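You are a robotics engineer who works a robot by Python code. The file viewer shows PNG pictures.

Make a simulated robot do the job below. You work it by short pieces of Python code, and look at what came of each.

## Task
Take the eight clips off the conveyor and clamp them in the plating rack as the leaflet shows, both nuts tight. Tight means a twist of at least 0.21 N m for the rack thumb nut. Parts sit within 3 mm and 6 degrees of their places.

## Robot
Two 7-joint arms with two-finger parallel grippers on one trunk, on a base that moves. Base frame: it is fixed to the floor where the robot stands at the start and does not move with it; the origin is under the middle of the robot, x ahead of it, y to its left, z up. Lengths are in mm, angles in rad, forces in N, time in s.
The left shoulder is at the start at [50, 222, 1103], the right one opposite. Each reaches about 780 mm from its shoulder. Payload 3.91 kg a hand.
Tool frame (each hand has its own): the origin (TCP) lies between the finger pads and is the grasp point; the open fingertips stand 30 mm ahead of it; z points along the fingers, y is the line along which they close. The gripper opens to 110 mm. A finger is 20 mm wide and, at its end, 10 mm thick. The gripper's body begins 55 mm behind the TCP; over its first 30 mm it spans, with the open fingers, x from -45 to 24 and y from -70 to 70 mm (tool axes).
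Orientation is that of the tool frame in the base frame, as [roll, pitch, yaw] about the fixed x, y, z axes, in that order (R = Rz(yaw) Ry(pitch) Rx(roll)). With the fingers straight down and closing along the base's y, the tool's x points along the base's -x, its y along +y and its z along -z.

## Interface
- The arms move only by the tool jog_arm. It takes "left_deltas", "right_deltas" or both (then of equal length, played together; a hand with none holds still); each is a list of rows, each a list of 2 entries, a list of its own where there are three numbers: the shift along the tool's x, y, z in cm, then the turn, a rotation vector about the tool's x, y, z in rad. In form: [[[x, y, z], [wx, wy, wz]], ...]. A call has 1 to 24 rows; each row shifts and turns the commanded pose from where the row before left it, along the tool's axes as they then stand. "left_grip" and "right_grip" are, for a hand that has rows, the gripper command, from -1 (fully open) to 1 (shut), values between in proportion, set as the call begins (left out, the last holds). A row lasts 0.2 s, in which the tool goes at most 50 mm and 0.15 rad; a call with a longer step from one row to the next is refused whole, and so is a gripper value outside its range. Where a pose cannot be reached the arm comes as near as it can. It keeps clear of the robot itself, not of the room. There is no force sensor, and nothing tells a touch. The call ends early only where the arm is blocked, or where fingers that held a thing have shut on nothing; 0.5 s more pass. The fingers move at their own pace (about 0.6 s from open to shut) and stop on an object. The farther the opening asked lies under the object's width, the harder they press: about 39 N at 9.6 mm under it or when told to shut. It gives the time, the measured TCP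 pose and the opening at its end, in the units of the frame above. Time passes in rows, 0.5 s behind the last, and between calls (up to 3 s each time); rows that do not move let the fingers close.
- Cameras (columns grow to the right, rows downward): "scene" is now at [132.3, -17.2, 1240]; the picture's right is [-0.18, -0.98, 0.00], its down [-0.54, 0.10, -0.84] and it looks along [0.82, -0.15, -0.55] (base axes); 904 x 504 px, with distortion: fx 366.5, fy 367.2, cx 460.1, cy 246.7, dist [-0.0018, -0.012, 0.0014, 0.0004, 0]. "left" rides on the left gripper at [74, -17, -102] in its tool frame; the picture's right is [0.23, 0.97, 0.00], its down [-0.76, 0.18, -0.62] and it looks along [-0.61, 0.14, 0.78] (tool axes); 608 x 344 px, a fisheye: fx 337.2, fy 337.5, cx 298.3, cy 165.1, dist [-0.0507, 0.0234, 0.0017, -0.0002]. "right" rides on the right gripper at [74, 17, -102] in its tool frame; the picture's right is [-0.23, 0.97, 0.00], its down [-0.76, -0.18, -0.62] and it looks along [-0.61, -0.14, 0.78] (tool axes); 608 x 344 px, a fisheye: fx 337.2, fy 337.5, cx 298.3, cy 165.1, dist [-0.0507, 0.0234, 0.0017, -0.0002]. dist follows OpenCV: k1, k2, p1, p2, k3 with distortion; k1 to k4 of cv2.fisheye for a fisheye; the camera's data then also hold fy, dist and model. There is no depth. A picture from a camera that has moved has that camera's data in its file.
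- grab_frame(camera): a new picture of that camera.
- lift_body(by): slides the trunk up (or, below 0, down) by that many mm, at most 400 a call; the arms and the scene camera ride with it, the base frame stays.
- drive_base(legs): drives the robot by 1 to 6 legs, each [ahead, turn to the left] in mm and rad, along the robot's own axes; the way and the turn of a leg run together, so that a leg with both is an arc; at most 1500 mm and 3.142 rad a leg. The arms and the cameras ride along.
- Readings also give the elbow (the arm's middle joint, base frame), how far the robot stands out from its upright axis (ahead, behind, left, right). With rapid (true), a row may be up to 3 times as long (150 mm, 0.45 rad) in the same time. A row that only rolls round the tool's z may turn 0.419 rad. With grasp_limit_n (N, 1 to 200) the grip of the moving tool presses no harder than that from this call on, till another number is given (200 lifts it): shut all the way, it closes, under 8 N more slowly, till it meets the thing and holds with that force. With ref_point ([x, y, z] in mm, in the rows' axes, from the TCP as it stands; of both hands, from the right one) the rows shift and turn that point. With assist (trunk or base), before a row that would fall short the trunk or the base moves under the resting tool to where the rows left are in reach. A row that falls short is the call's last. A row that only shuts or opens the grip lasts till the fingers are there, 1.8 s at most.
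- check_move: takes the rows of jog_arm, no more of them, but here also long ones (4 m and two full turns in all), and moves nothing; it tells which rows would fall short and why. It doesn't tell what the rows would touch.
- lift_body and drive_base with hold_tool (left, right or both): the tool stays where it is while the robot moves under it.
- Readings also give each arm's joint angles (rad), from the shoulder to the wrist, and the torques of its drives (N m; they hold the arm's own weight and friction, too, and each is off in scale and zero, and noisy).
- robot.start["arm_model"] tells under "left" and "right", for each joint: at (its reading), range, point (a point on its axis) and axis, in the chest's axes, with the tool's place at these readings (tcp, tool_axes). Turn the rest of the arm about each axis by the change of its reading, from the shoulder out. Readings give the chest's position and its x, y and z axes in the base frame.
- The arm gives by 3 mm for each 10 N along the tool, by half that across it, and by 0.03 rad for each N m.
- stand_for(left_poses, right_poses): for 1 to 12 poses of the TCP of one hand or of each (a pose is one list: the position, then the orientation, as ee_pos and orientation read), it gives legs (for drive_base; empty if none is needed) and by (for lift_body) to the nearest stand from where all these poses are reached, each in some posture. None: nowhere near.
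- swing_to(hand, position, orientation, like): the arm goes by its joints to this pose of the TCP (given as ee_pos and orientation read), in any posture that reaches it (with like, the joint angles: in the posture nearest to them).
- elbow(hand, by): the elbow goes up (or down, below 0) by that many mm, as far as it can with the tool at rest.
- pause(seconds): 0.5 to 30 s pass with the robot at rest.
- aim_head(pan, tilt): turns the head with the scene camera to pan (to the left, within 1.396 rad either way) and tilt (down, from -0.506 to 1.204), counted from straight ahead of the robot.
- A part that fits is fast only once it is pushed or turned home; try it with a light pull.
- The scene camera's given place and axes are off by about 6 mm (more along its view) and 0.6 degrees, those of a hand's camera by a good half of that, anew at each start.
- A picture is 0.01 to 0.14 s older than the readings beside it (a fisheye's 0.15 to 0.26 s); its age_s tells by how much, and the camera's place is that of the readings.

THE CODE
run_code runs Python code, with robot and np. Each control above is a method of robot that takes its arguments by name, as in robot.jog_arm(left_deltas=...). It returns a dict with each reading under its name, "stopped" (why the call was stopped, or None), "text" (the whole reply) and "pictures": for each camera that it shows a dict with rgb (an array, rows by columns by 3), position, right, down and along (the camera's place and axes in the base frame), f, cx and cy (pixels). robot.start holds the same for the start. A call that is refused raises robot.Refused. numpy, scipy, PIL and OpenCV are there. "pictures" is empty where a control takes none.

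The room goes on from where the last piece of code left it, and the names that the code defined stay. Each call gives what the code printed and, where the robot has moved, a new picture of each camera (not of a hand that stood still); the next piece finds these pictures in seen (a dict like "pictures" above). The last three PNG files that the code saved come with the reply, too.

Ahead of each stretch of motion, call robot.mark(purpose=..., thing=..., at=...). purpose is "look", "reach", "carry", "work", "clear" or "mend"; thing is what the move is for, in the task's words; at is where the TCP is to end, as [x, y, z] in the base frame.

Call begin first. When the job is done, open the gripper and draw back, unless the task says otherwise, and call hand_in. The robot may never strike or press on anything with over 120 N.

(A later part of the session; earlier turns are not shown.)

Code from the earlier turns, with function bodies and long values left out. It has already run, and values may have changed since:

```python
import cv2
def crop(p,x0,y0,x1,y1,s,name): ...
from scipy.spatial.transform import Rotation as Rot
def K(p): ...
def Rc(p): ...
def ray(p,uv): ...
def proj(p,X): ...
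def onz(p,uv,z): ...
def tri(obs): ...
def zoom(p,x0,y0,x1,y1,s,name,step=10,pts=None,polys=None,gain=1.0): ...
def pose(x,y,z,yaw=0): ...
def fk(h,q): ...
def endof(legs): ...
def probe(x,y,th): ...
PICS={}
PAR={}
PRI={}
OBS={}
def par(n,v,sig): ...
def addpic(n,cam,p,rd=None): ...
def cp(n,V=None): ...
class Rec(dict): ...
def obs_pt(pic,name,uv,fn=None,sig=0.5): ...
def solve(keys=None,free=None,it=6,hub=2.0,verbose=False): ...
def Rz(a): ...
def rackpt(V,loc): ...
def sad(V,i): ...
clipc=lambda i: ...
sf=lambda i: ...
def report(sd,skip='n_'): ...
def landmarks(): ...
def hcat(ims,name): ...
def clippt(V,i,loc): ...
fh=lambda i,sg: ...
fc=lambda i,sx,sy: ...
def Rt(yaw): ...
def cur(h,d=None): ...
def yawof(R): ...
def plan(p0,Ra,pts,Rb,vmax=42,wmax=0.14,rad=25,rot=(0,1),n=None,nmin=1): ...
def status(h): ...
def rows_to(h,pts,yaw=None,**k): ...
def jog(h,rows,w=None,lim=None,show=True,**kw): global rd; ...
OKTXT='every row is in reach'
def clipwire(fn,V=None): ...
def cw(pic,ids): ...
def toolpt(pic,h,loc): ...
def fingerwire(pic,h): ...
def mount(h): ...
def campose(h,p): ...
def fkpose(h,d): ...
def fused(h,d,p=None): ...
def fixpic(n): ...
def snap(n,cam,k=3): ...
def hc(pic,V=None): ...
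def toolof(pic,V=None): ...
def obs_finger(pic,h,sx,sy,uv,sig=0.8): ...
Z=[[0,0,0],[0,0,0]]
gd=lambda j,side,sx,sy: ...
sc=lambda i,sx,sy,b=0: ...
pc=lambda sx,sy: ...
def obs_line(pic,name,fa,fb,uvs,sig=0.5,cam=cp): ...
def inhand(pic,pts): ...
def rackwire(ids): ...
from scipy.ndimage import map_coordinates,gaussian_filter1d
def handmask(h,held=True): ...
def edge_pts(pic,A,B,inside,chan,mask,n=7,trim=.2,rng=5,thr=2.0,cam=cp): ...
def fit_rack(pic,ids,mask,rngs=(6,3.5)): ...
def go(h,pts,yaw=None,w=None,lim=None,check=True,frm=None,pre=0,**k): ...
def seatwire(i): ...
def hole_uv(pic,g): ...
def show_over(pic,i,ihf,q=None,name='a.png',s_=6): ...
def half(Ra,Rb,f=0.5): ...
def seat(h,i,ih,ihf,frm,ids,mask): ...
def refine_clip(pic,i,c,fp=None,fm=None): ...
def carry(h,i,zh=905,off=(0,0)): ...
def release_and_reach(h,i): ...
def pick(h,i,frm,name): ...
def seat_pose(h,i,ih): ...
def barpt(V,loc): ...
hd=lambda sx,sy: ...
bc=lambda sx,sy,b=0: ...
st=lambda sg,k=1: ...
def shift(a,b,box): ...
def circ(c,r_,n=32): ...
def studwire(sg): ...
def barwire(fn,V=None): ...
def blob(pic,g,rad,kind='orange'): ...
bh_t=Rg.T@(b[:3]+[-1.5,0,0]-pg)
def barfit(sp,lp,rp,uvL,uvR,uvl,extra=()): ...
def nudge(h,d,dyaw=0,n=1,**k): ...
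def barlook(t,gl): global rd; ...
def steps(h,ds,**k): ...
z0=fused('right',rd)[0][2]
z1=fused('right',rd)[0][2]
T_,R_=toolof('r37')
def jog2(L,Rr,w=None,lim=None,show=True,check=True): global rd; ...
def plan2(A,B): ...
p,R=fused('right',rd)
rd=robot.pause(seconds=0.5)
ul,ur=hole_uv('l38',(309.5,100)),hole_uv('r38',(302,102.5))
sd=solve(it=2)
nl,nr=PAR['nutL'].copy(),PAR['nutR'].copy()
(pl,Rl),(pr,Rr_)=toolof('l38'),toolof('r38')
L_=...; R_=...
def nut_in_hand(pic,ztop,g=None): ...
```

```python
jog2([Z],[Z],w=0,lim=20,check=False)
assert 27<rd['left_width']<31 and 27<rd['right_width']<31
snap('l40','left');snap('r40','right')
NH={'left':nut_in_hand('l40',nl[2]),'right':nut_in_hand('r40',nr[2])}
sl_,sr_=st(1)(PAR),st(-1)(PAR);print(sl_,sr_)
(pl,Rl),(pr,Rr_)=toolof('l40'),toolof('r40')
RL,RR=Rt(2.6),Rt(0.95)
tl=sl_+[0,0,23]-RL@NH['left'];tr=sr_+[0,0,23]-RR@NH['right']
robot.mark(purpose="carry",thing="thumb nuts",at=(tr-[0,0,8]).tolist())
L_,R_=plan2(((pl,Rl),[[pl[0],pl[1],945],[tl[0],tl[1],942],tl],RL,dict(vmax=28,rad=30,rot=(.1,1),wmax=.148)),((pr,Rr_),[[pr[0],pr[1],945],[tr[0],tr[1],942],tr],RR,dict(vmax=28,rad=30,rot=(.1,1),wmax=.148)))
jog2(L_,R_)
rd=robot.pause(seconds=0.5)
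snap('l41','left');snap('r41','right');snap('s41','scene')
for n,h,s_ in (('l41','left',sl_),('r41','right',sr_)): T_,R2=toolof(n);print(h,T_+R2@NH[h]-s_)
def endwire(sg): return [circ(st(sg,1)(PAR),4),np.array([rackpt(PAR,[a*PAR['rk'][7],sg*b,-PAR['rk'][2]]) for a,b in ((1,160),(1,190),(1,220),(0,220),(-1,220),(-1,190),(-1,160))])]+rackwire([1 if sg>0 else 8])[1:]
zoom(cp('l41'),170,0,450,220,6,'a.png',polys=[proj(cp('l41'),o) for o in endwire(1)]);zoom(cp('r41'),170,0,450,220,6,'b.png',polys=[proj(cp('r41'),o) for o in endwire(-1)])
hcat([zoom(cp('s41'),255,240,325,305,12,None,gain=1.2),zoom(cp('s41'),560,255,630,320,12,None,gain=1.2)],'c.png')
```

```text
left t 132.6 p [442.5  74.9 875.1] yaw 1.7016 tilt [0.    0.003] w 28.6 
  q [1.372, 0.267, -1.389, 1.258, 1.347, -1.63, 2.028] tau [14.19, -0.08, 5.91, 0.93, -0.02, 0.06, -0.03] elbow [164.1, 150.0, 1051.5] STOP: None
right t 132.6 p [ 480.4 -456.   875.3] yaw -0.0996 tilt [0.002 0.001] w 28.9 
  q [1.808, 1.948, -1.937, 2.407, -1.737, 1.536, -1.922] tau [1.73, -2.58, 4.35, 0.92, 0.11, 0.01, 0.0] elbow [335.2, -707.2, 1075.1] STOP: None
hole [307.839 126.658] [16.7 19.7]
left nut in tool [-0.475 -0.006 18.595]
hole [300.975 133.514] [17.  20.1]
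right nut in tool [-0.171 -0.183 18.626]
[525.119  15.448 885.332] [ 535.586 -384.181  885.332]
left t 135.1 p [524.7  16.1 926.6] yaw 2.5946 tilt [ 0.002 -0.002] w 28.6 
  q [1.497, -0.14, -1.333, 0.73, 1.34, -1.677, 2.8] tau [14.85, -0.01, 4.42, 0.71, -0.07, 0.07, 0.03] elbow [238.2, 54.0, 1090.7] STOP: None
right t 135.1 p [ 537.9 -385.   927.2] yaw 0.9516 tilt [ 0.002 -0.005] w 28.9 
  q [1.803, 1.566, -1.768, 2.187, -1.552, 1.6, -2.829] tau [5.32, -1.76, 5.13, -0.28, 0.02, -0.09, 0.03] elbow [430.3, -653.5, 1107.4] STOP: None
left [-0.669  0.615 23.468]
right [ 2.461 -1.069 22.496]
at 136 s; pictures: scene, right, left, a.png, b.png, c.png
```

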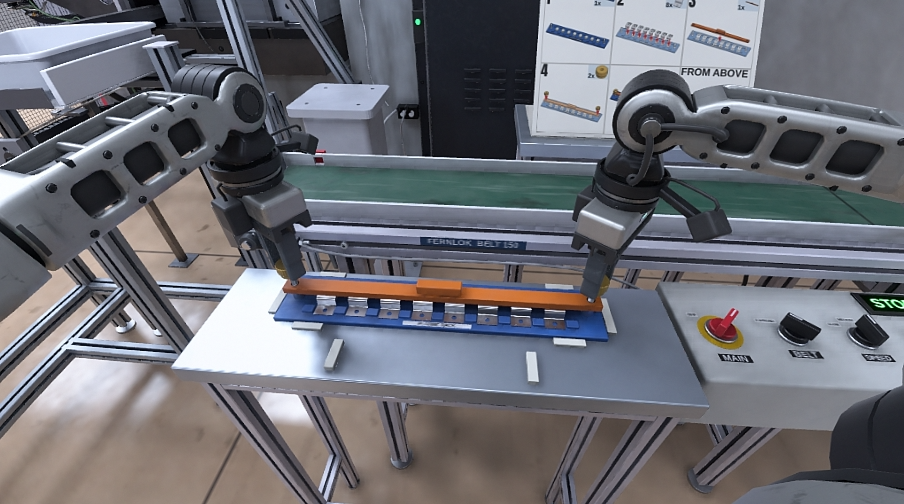

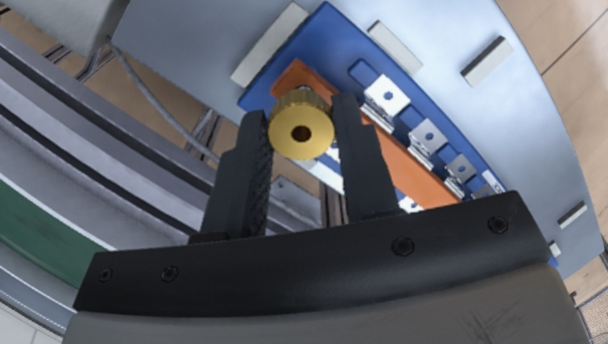

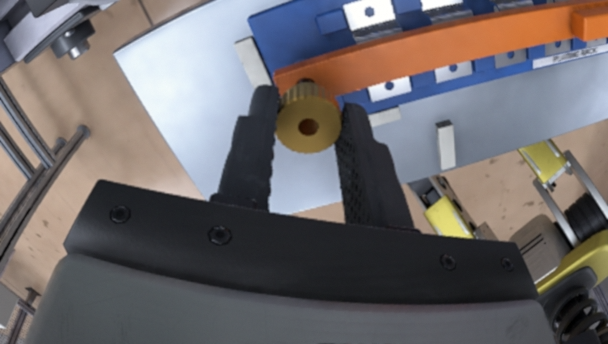

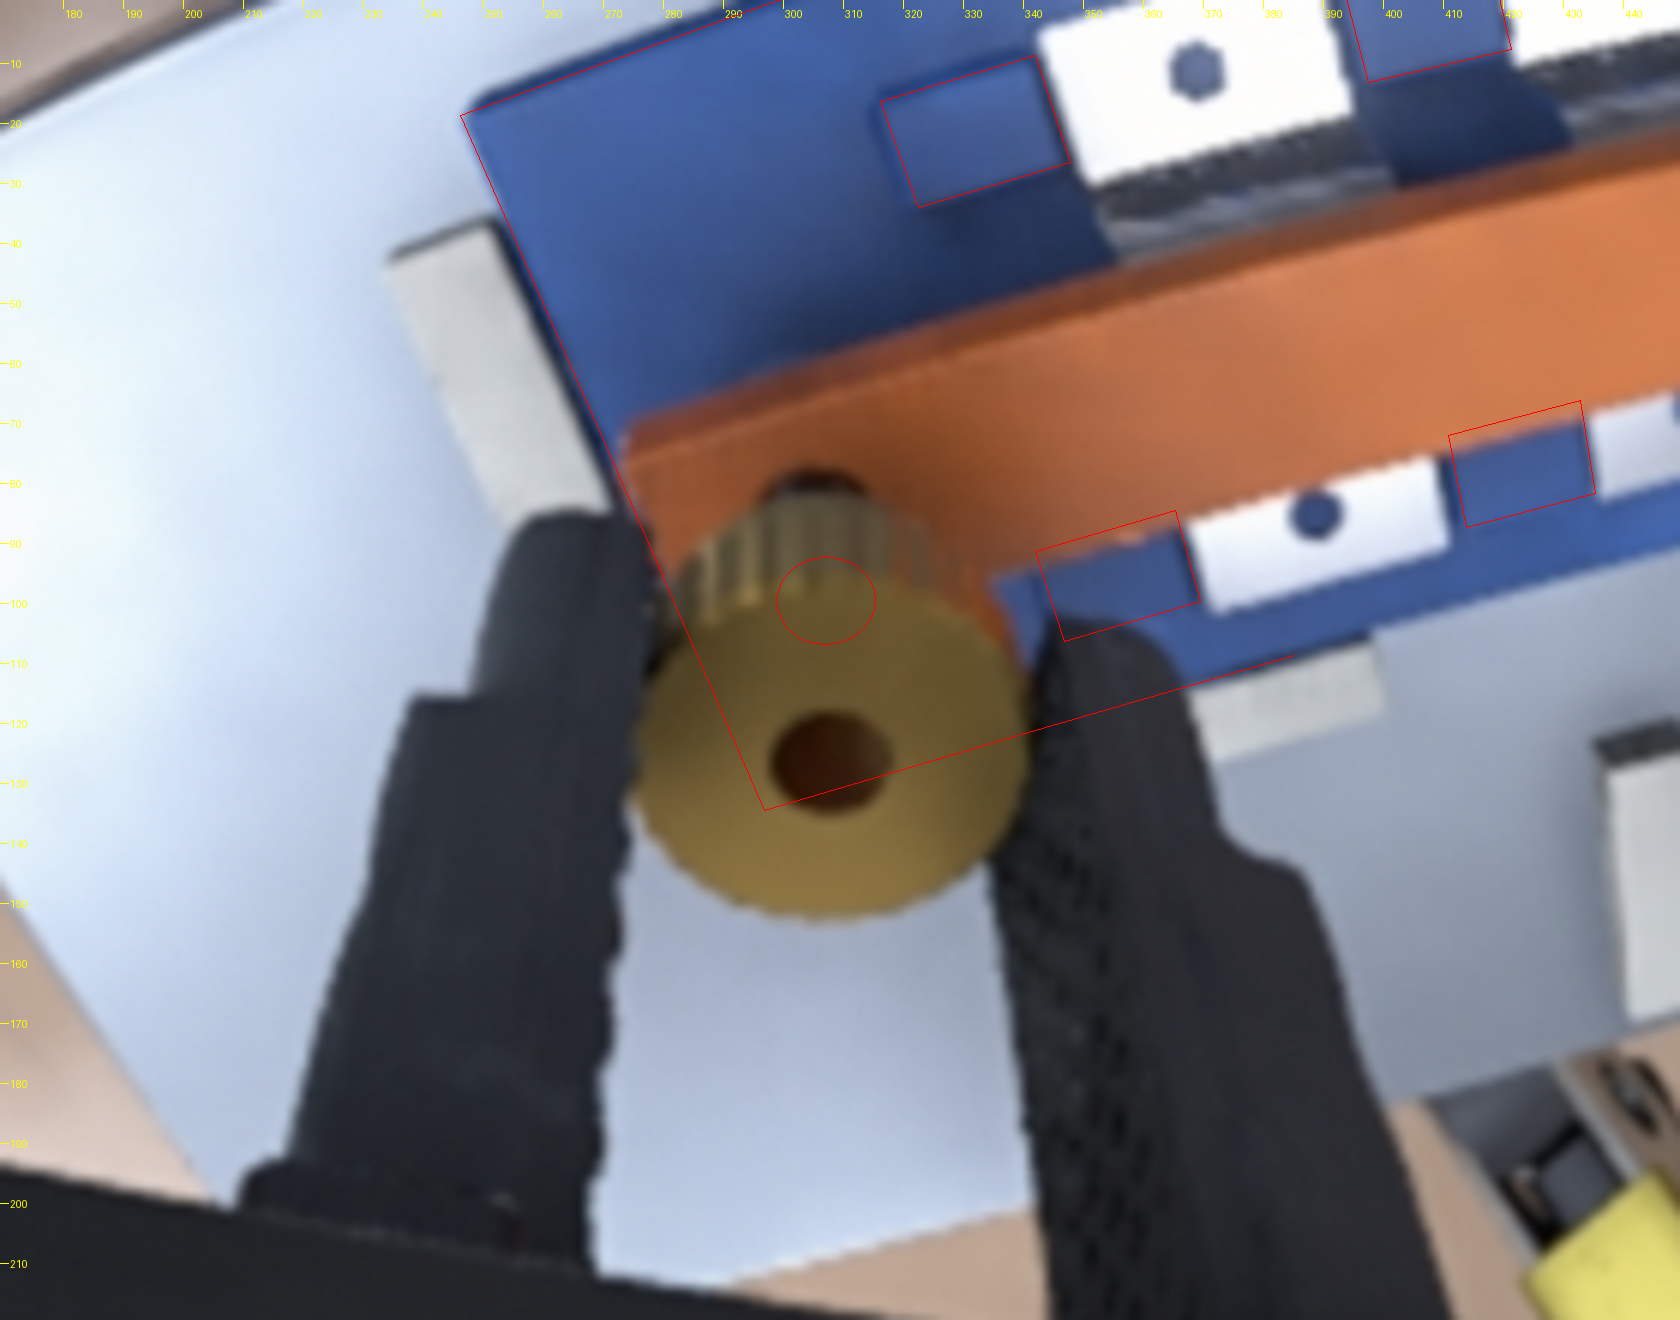

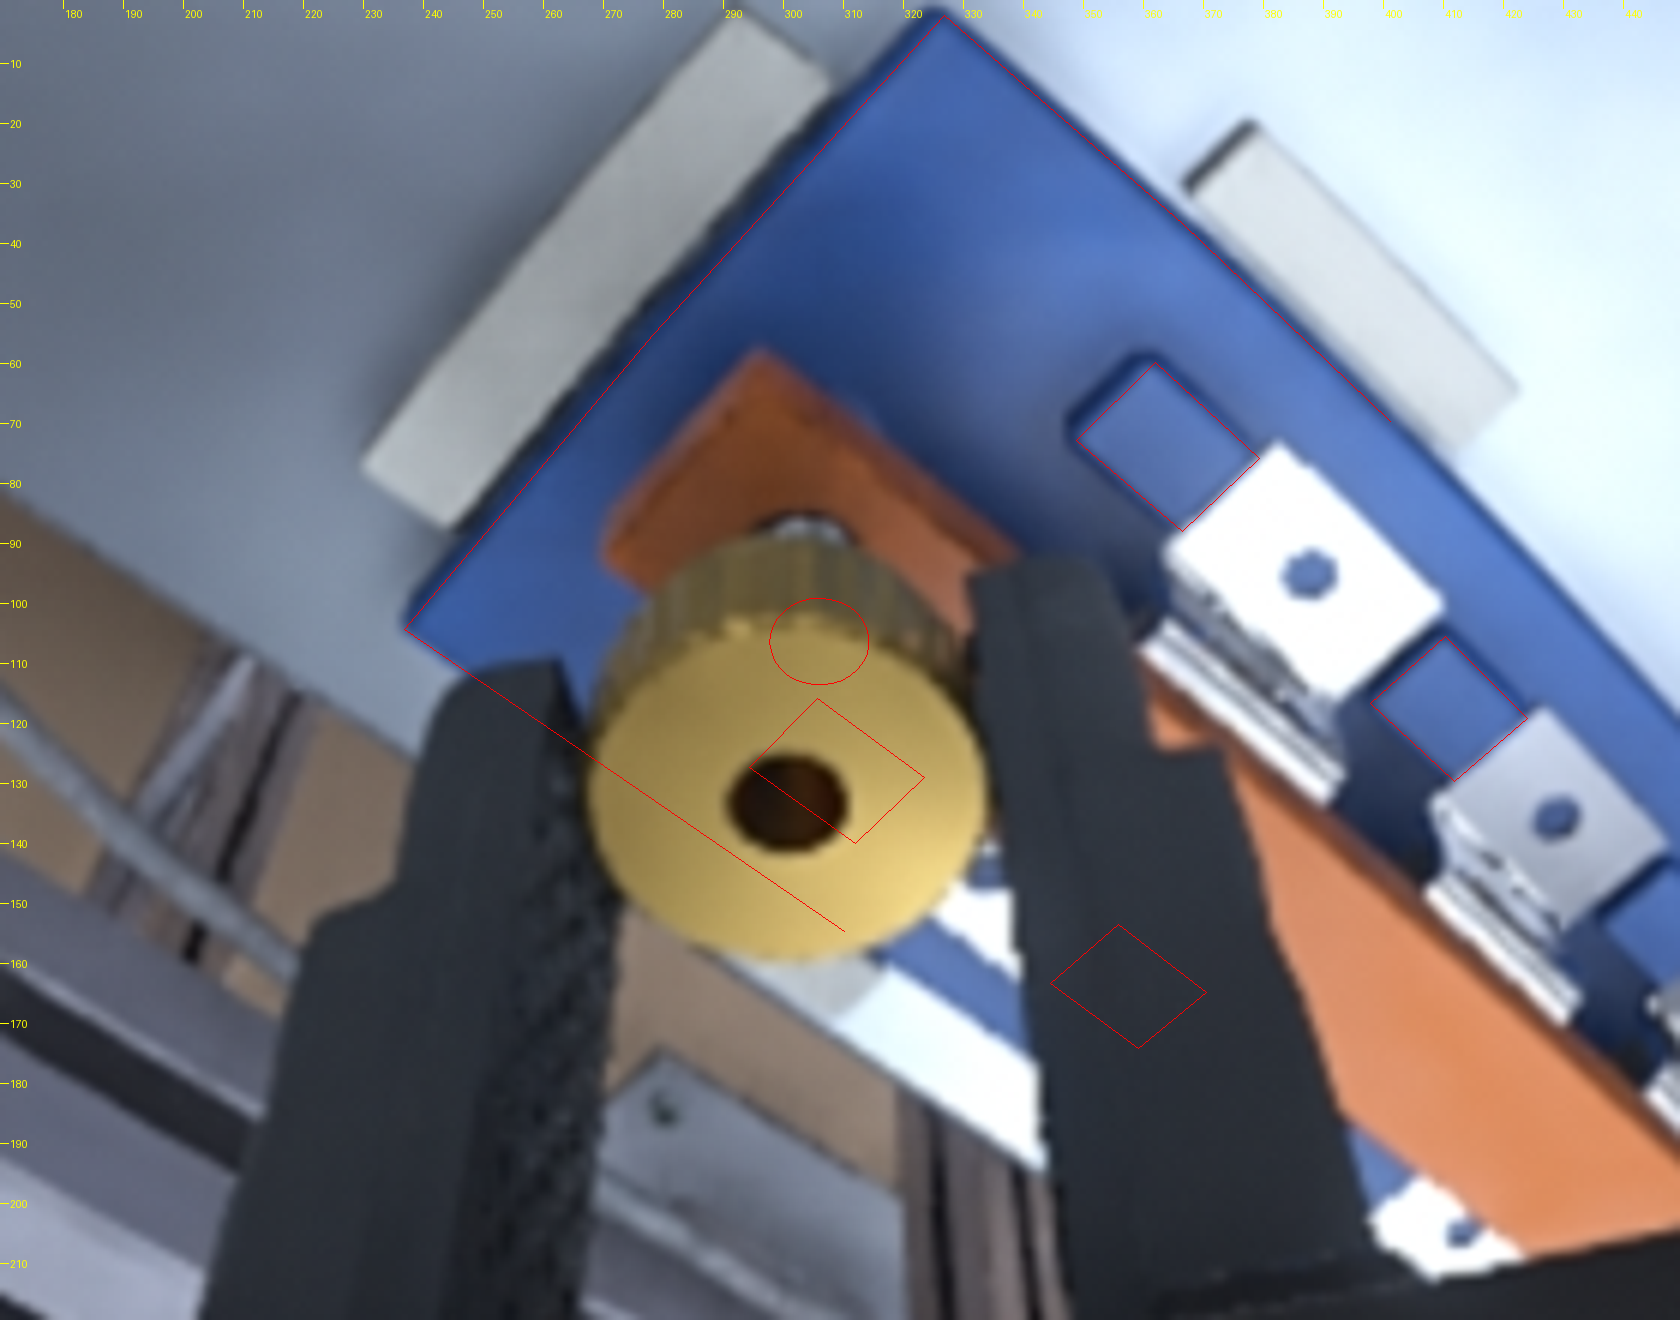

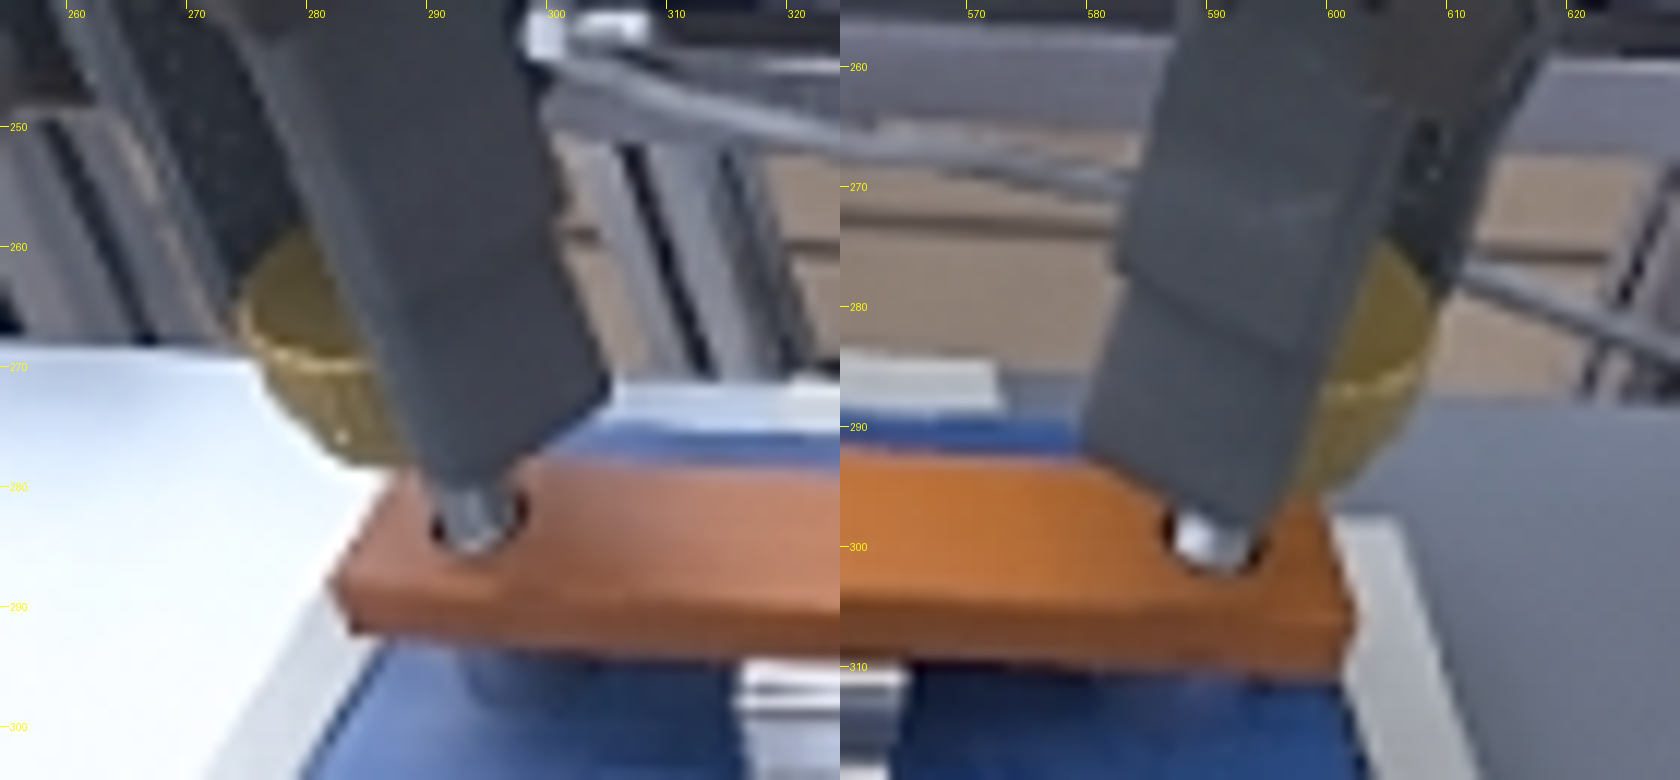

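```python
for pic in ('l41','r41'): PRI['n_'+pic]=(np.zeros(6),np.array([.5,.5,.5,.0012,.0012,.0012]))
for pic,j,side,sx,sy,uv in [('l41',0,1,1,1,(316.4,16.5)),('l41',0,1,-1,1,(322.7,34)),('l41',0,1,-1,-1,(347.6,26.6)),('l41',0,1,1,-1,(341.3,9.2)),('l41',1,1,-1,1,(397.6,13.3)),('l41',1,1,-1,-1,(420.8,7.9)),('l41',1,-1,-1,1,(414.2,87.3)),
  ('r41',8,-1,-1,-1,(361.7,59.8)),('r41',8,-1,1,-1,(348.9,72.6)),('r41',8,-1,1,1,(366.4,87.6)),('r41',8,-1,-1,1,(379.3,75.5)),('r41',7,-1,-1,-1,(410.1,105.9)),('r41',7,-1,1,-1,(398.5,116.8))]: obs_pt(pic,f'g{j}{side}{sx}{sy}',uv,gd(j,side,sx,sy),.6)
obs_line('l41','pe',pc(1,1),pc(-1,1),[(249,23),(260,48),(269.6,70)],.6);obs_line('l41','pl',pc(-1,1),pc(-1,-1),[(402,104),(440,93.8)],.6)
obs_line('r41','pe',pc(1,-1),pc(-1,-1),[(243,97.5),(318,11.5)],.7);obs_line('r41','pr',pc(1,1),pc(1,-1),[(241,106.8)],.6)
solve([k for k in OBS if k[0] in ('l41','r41')],free={'n_l41','n_r41'},it=3)
STUD={'left':sl_,'right':sr_};REF={'left':'l41','right':'r41'}
ANCH={'left':[((369,11.5),848),((250,22),845),((395,100),847),((325,26),849),((452,70),848)],'right':[((387.5,95),848),((358,66),849),((324,12),845),((241,97),845),((429,136),848)]}
def track(pic):
    h=PICS[pic][0];ref=REF[h];PRI['n_'+pic]=(np.zeros(6),np.array([.5,.5,.5,.0012,.0012,.0012]))
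    g=lambda n:cv2.cvtColor(PICS[n][1]['rgb'],cv2.COLOR_RGB2GRAY).astype(np.float32)
    A,B=g(ref),g(pic);ca,cb=cp(ref),cp(pic);out=[]
    for j,(uv,z) in enumerate(ANCH[h]):
        X=onz(ca,np.array(uv,float),z);t=np.arange(-9,9.01,.25);G=X+np.stack([*np.meshgrid(t,t),np.zeros((len(t),len(t)))],-1).reshape(-1,3)
        a_,b_=[map_coordinates(I,proj(c,G).T[::-1],order=1,mode='nearest').reshape(len(t),len(t)).astype(np.float32) for I,c in ((A,ca),(B,cb))]
        m=cv2.matchTemplate(b_,a_[16:-16,16:-16],cv2.TM_CCOEFF_NORMED);iy,ix=np.unravel_index(m.argmax(),m.shape)
        if m.max()<.8 or not(0<iy<32 and 0<ix<32): continue
        sub=lambda a,b,c:.5*(a-c)/(a-2*b+c)
        d=np.array([ix-16+sub(*m[iy,ix-1:ix+2]),iy-16+sub(*m[iy-1:iy+2,ix]),0])*.25;out.append(np.round(d[:2],2).tolist())
        obs_pt(pic,f'T{j}',proj(cb,X+d),(lambda V,X=X:X),.3)
    if out: solve([k for k in OBS if k[0]==pic],free={'n_'+pic},it=3)
    return out
def nuterr(pic):
    h=PICS[pic][0];T_,R_=toolof(pic);e=T_+R_@(NH[h]+[0,0,16])-STUD[h];print(h,'nut bottom - stud top',e,'tilt',R_[:2,2]);return e
def look2(t,pause=True):
    global rd
    if pause: rd=robot.pause(seconds=0.5)
    E={}
    for h in ('left','right'): n=snap(h[0]+str(t),h);print(track(n));E[h]=nuterr(n)
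    return E
def steps2(dl,dr,**k):
    Rl,Rr=fused('left',rd)[1],fused('right',rd)[1]
    jog2([[(Rl.T@np.array(d,float)/10).tolist(),[0,0,0]] for d in dl],[[(Rr.T@np.array(d,float)/10).tolist(),[0,0,0]] for d in dr],**k)
el,er=nuterr('l41'),nuterr('r41')
dl=np.r_[-.85*el[:2],2.5-el[2]]/2;dr=np.r_[-.85*er[:2],2.5-er[2]]/2
steps2([dl,dl],[dr,dr])
E=look2(42)
```

```text
left nut bottom - stud top [-0.605  0.41   7.494] tilt [ 0.003 -0.005]
right nut bottom - stud top [ 2.562 -0.883  6.398] tilt [ 0.002 -0.004]
left t 136.2 p [524.1  15.8 922.4] yaw 2.5946 tilt [ 0.003 -0.003] w 28.6 
  q [1.491, -0.138, -1.335, 0.73, 1.337, -1.67, 2.798] tau [14.76, -0.42, 4.11, 1.2, -0.08, 0.11, -0.05] elbow [238.7, 54.6, 1085.4] STOP: None
right t 136.2 p [ 534.9 -384.4  922.8] yaw 0.9506 tilt [ 0.002 -0.003] w 28.9 
  q [1.794, 1.567, -1.772, 2.201, -1.56, 1.592, -2.815] tau [4.89, -2.39, 5.18, -0.27, 0.15, -0.07, 0.02] elbow [435.0, -654.0, 1108.7] STOP: None
[[-0.44, -0.3], [-0.48, -0.45], [-0.23, -0.57], [-0.46, -0.24], [-0.47, -0.04]]
left nut bottom - stud top [-0.597  0.52   2.731] tilt [ 0.004 -0.004]
[[-0.61, -0.46], [-0.66, -0.32], [-0.56, -0.09], [-1.16, -0.02], [-0.55, -0.73]]
right nut bottom - stud top [-0.52   0.08   3.109] tilt [ 0.002 -0.004]
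at 137 s; pictures: scene, right, left
```

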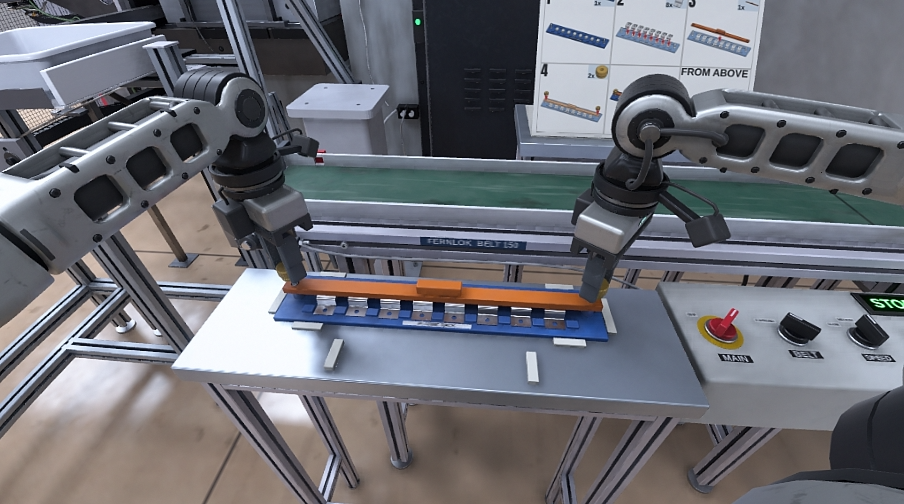

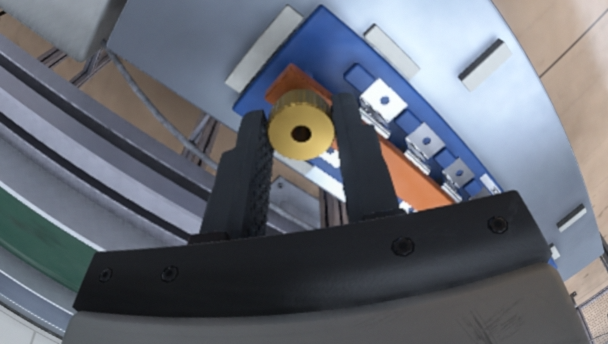

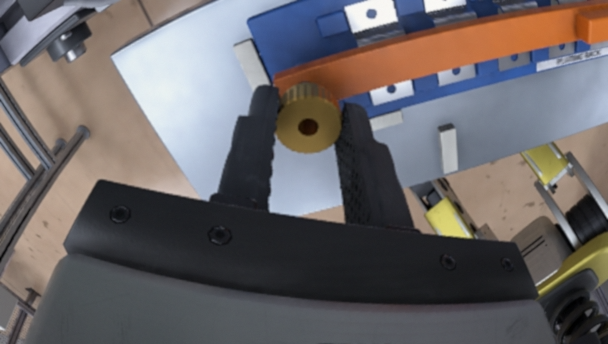

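```python
steps2([[.5,-.45,-1.5],[0,0,-2.5],[0,0,-2.5]],[[.4,-.05,-1.8],[0,0,-2.5],[0,0,-2.5]])
E=look2(43);status('left');status('right')
```

```text
left t 137.6 p [525.4  15.7 916.9] yaw 2.5946 tilt [ 0.001 -0.004] w 28.6 
  q [1.48, -0.143, -1.339, 0.716, 1.332, -1.66, 2.791] tau [15.13, -1.07, 3.87, 1.08, -0.11, 0.53, -0.01] elbow [238.1, 53.8, 1084.8] STOP: None
right t 137.6 p [ 535.4 -385.3  917.2] yaw 0.9506 tilt [ 0.006 -0.003] w 28.9 
  q [1.78, 1.567, -1.78, 2.201, -1.576, 1.571, -2.815] tau [4.77, -1.48, 4.63, 1.15, 0.63, -0.01, -0.01] elbow [431.2, -653.1, 1104.8] STOP: None
[[-0.09, -0.32], [-0.05, -0.51], [0.16, -0.45], [-0.22, -0.07], [-0.38, 0.01]]
left nut bottom - stud top [-0.071  0.551 -3.522] tilt [ 0.001 -0.004]
[[0.18, -0.37], [0.2, -0.69], [0.13, -0.74], [0.39, -0.54], [0.22, -0.5]]
right nut bottom - stud top [-0.167 -0.392 -3.163] tilt [ 0.006 -0.003]
left t 138.1 p [525.4  15.7 916.8] yaw 2.5946 tilt [ 0.001 -0.004] w 28.6 
  q [1.48, -0.145, -1.339, 0.717, 1.332, -1.66, 2.791] tau [15.36, -0.94, 4.27, 1.48, -0.02, 0.66, -0.02] elbow [238.1, 53.8, 1084.8] STOP: None
right t 138.1 p [ 535.3 -385.3  917.2] yaw 0.9506 tilt [ 0.005 -0.004] w 28.9 
  q [1.78, 1.569, -1.78, 2.201, -1.578, 1.571, -2.815] tau [5.12, -1.71, 4.87, 0.77, 0.66, 0.06, 0.01] elbow [431.2, -653.1, 1104.8] STOP: None
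at 138 s; pictures: scene, right, left
```

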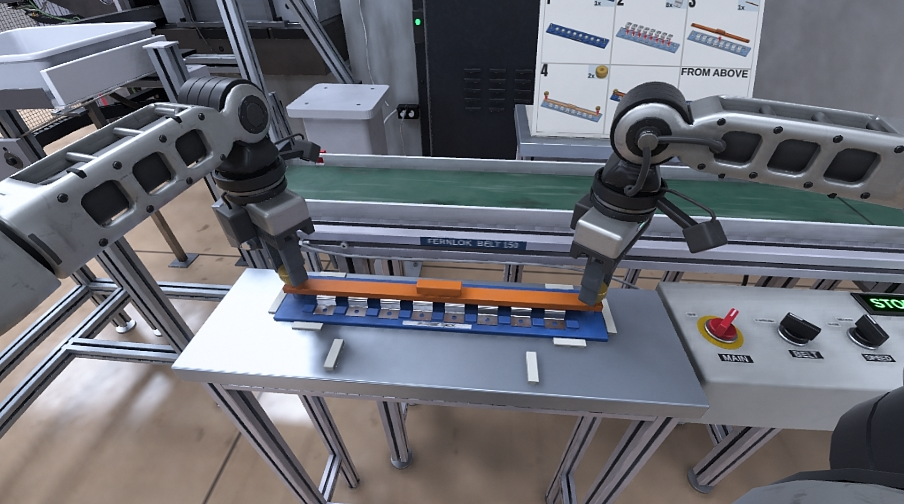

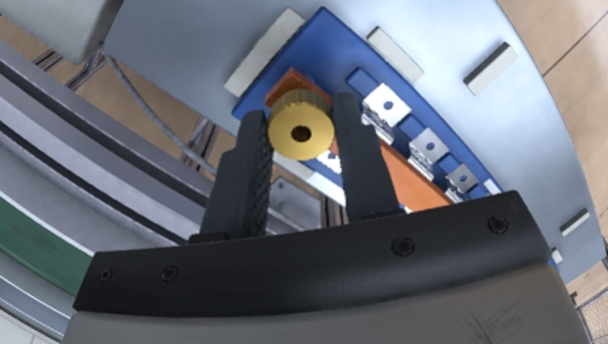

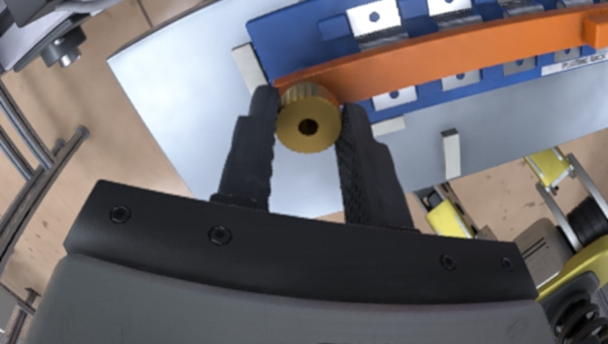

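```python
def jac(h,d):
    q=np.array(d[h+'_joint angles']);p,R,_=fk(h,q);A=np.array(d['chest axes']).T;J=[]
    for i in range(7):
        q2=q.copy();q2[i]+=1e-5;p2,R2,_=fk(h,q2);J.append(A@((p2+R2[:,2]*30)-(p+R[:,2]*30))/1e-5/1000)
    return np.array(J)
TAU0={'left':np.array([14.8,-0.2,4.27,0.95,-0.07,0.09,0]),'right':np.array([5.0,-2.05,5.15,-0.27,0.08,-0.08,0.02])}
def force(h):
    w=1/np.array([.45,.45,.3,.3,.08,.08]);J=jac(h,rd)[:6];dt=(np.array(rd[h+'_joint torques'])-TAU0[h])[:6]
    return -np.linalg.lstsq(J*w[:,None],dt*w,rcond=None)[0]
def brief():
    for h in ('left','right'):
        p,R=fused(h,rd);print(h,'nutbottom',p+R@(NH[h]+[0,0,16])-STUD[h],'F',np.round(force(h),1),'q7',rd[h+'_joint angles'][6],'tau7',rd[h+'_joint torques'][6],'w',rd[h+'_width'],rd['stopped'])
brief()
steps2([[0,0,-2],[0,0,-1.5]],[[0,0,-2],[0,0,-1.5]],show=False);brief()
```

```text
left nutbottom [-0.498  0.008 -3.622] F [-2.5  0.8 -0. ] q7 2.791 tau7 -0.02 w 28.6 None
right nutbottom [-0.296 -0.597 -3.187] F [ 2.8 -0.1 -1.2] q7 -2.815 tau7 0.01 w 28.9 None
left nutbottom [-1.227  1.156 -8.771] F [-1.6  1.9 -0.8] q7 2.798 tau7 0.05 w 28.6 None
right nutbottom [-1.182 -0.64  -7.824] F [ 2.1 -1.3 -0. ] q7 -2.817 tau7 0.01 w 28.9 None
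at 139 s; pictures: scene, right, left
```

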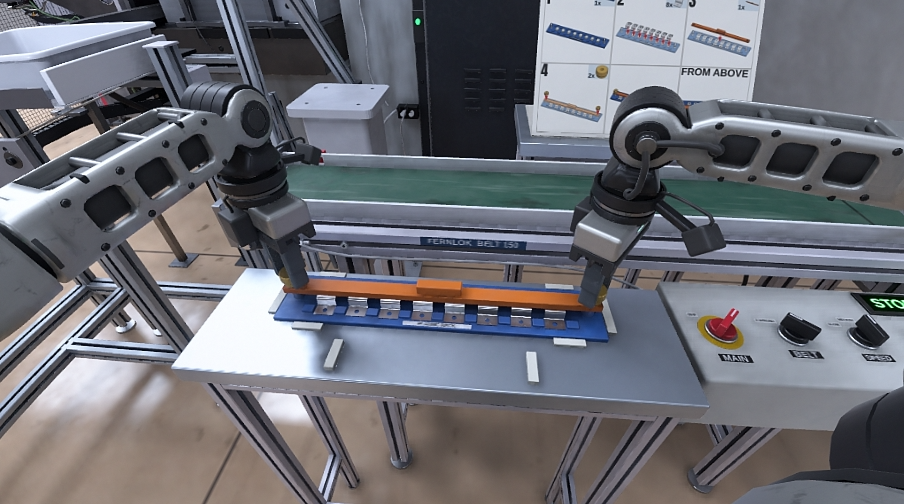

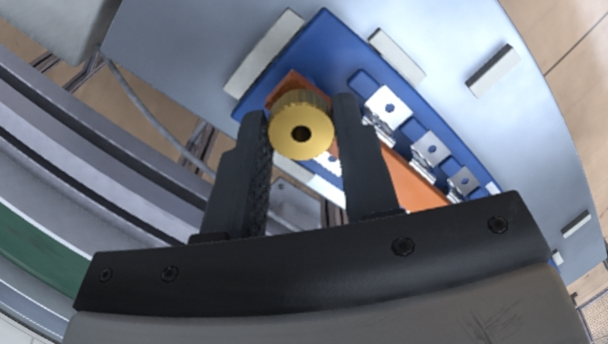

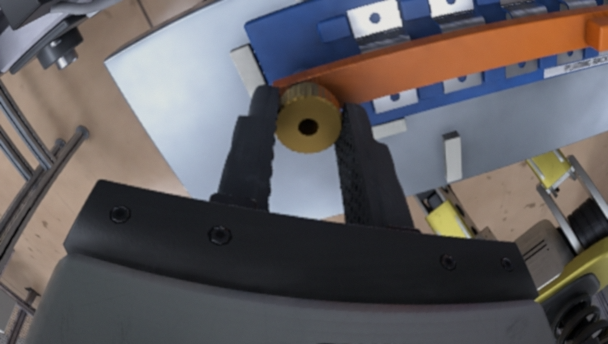

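```python
for it in range(3):
    fl,fr_=force('left')[2],force('right')[2]
    if fl>2.5 and fr_>2.5: break
    steps2([[0,0,-2.5 if fl<=2.5 else 0]],[[0,0,-2.5 if fr_<=2.5 else 0]],show=False);brief()
E=look2(44,pause=False)
print(hole_uv('l44',(307.8,126.7)),hole_uv('r44',(301,133.5)))
snap('s44','scene')
hcat([zoom(cp('s44'),260,250,325,305,12,None,gain=1.2),zoom(cp('s44'),560,265,625,320,12,None,gain=1.2)],'c.png')
```

```text
left nutbottom [-0.758  0.672 -8.616] F [-4.1  1.9  3.1] q7 2.793 tau7 -0.08 w 28.6 None
right nutbottom [-0.811 -0.843 -7.618] F [ 3.2 -3.   5. ] q7 -2.817 tau7 0.03 w 28.9 None
[[0.21, 0.22], [0.33, 0.01], [0.3, 0.51], [-0.01, 0.31], [-0.49, 0.55]]
left nut bottom - stud top [-0.509  0.461 -8.17 ] tilt [-0. -0.]
[[-0.8, -0.03], [-0.99, -0.18], [-1.17, -0.18], [-0.58, -0.07], [-0.7, -0.1]]
right nut bottom - stud top [ 0.361 -0.622 -7.438] tilt [ 0.006 -0.004]
hole [307.81  126.626] [16.8 19.7]
hole [300.68  133.278] [16.6 19.8]
[307.81  126.626] [300.68  133.278]
at 139 s; pictures: scene, c.png
```

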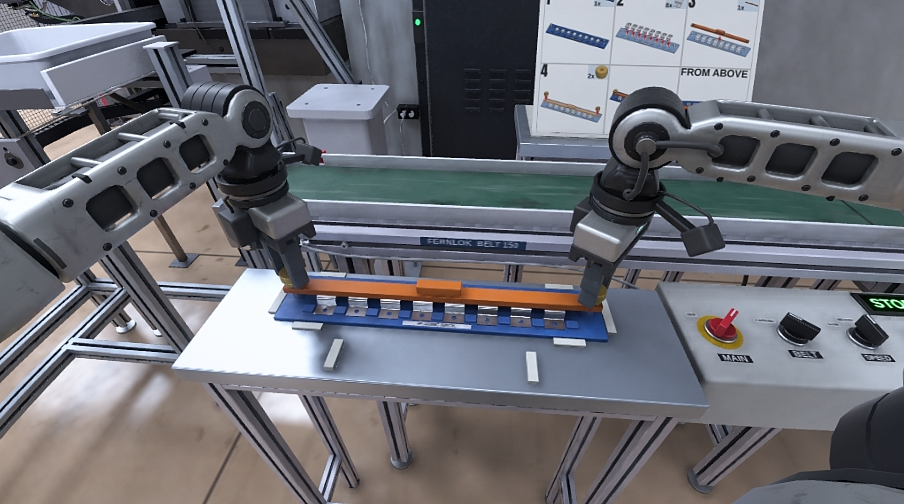

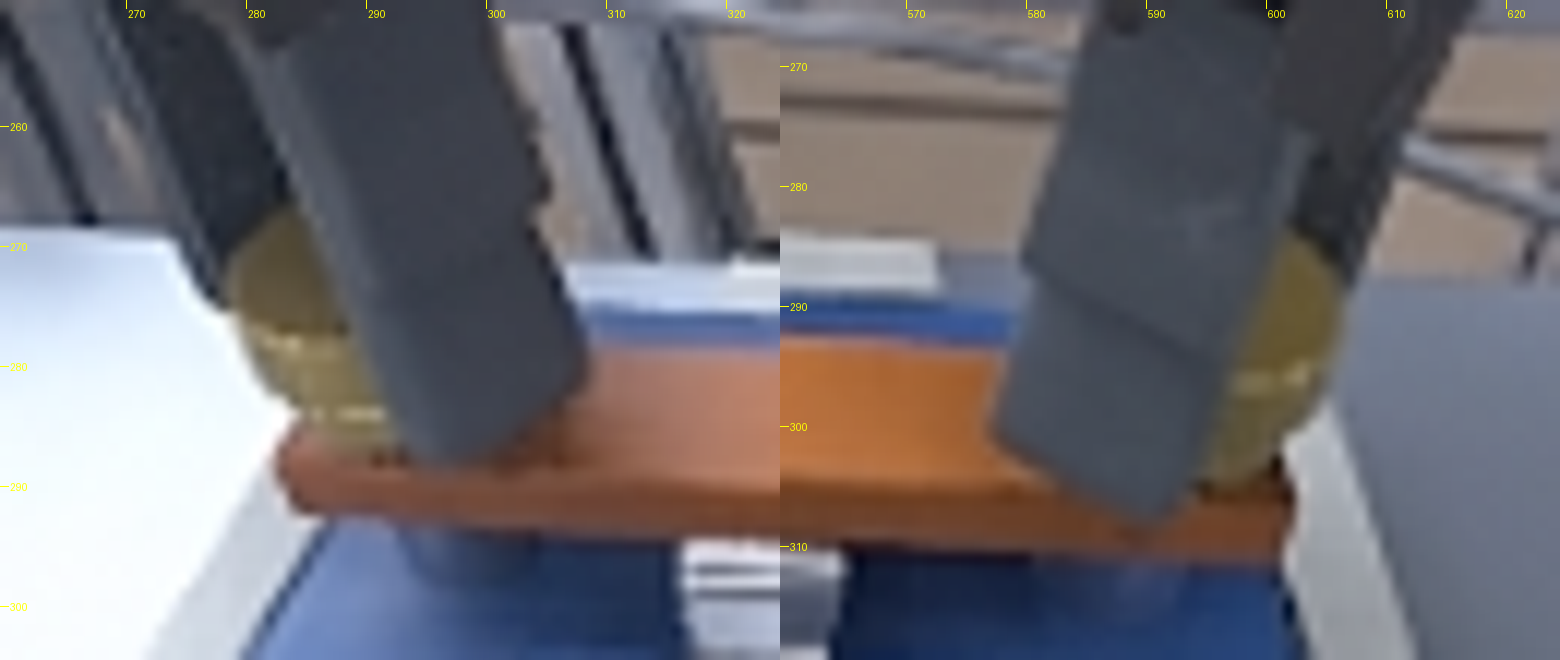

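```python
def roll(al,ar,n=None,dzl=0,dzr=0,**k):
    n=n or int(np.ceil(max(abs(al),abs(ar))/0.415))
    jog2([[[0,0,dzl/10/n],[0,0,al/n]]]*n,[[[0,0,dzr/10/n],[0,0,ar/n]]]*n,show=False,**k);brief()
robot.mark(purpose="work",thing="thumb nuts",at=(sr_+[0,0,20]).tolist())
roll(2.8,2.8)
if max(abs(rd['left_joint torques'][6]),abs(rd['right_joint torques'][6]))<0.2 and rd['stopped'] is None:
    try: roll(2.8,2.8,dzl=0.8,dzr=0.8)
    except robot.Refused as ex: print('refused',ex);roll(2.8,2.8)
status('left');status('right')
snap('l45','left');snap('r45','right');print(hole_uv('l45',(307.8,126.7)),hole_uv('r45',(301,133.5)))
print(track('l45'),track('r45'));nuterr('l45');nuterr('r45')
```

```text
left nutbottom [ 0.958 -0.11  -8.726] F [1.3 2.2 1.8] q7 -0.002 tau7 -0.14 w 28.6 None
right nutbottom [-0.423 -0.292 -7.972] F [ 0.8 -3.7  4.4] q7 -0.014 tau7 0.05 w 28.5 None
left nutbottom [-0.59   0.406 -8.948] F [0.9 1.  4. ] q7 -2.801 tau7 -0.12 w 28.6 None
right nutbottom [ 0.051  0.226 -8.851] F [ 3.3 -6.   4. ] q7 2.784 tau7 0.09 w 28.6 None
left t 142.9 p [524.6  15.3 910.9] yaw -3.0086 tilt [ 0.003 -0.   ] w 28.6 
  q [1.515, -0.134, -1.461, 0.721, 1.445, -1.604, -2.801] tau [12.56, -1.24, 3.62, 0.37, 0.21, -0.08, -0.12] elbow [239.8, 54.5, 1093.1] STOP: None
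right t 142.9 p [ 535.4 -384.5  910.9] yaw 1.6326 tilt [ 0.003 -0.005] w 28.6 
  q [1.489, 1.567, -1.511, 2.199, -1.59, 1.555, 2.784] tau [4.11, -1.67, 4.31, 1.62, 1.17, -1.24, 0.09] elbow [428.3, -653.9, 1107.2] STOP: None
hole [307.788 126.537] [17.1 20. ]
hole [301.093 134.926] [16.7 19.7]
[307.788 126.537] [301.093 134.926]
[[-1.82, -1.31], [-3.13, -0.15], [-1.12, -1.04]] [[-0.39, 1.77], [-0.98, -0.27]]
left nut bottom - stud top [  0.732   0.869 -10.138] tilt [0.003 0.001]
right nut bottom - stud top [ 0.535 -0.51  -7.751] tilt [ 0.005 -0.005]
at 143 s; pictures: scene, right, left
```

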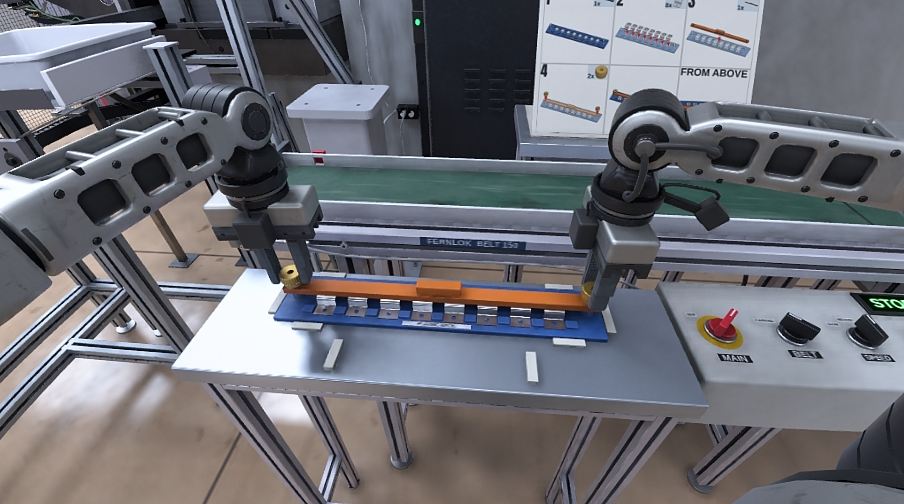

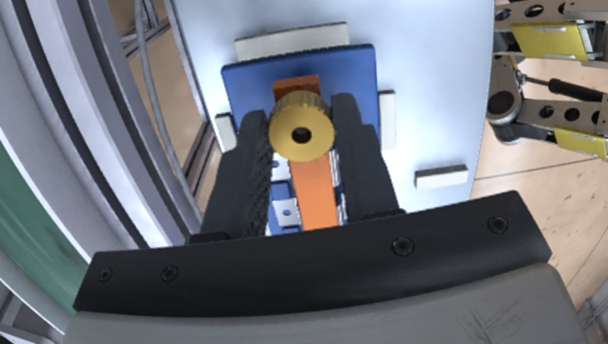

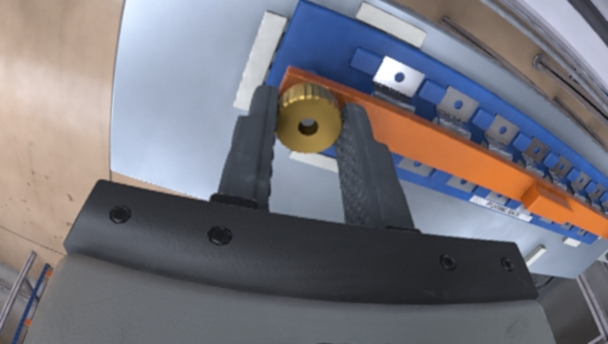

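```python
def rollrows(h,a,d,n):
    R=fused(h,rd)[1];rows=[]
    for k in range(n):
        Rk=R@Rot.from_rotvec([0,0,a*k/n]).as_matrix();rows.append([(Rk.T@np.array(d,float)/10/n).tolist(),[0,0,a/n]])
    return rows
def windback(dl=(0,0,0),dr=(0,0,0),al=None,ar=None):
    al=rd['left_joint angles'][6]-2.86 if al is None else al;ar=-2.86-rd['right_joint angles'][6] if ar is None else ar
    n=int(np.ceil(max(abs(al),abs(ar))/0.415))
    jog2([Z]+rollrows('left',al,dl,n),[Z]+rollrows('right',ar,dr,n),w=39,show=False)
    for h in ('left','right'):
        p,R=fused(h,rd);print(h,'open: tcp-stud',p-STUD[h],'tilt',R[:2,2],'tau',rd[h+'_joint torques'],rd['stopped'])
snap('s45','scene')
robot.mark(purpose="work",thing="thumb nuts",at=(sr_+[0,0,20]).tolist())
windback((0.1,0.1,1.0),(0.5,-0.9,1.0))
for h in ('left','right'): snap(h[0]+'46',h);nut_in_hand(h[0]+'46',STUD[h][2]+16-9)
hcat([zoom(cp('s45'),260,250,325,305,12,None,gain=1.2),zoom(cp('s45'),560,265,625,320,12,None,gain=1.2)],'c.png')
```

```text
left open: tcp-stud [ 0.707 -0.759 25.143] tilt [-0.    -0.003] tau [14.51, -0.39, 3.74, 1.92, -0.09, -0.07, 0.01] None
right open: tcp-stud [-0.879  0.374 25.586] tilt [-0.     0.001] tau [5.85, 2.15, 5.52, 0.04, 0.12, 0.08, 0.03] None
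hole [307.62  129.334] [16.6 19.7]
left nut in tool [-1.457  0.127 18.005]
hole [299.977 135.513] [16.7 19.8]
right nut in tool [-1.265 -0.87  18.922]
at 147 s; pictures: scene, right, left, c.png
```

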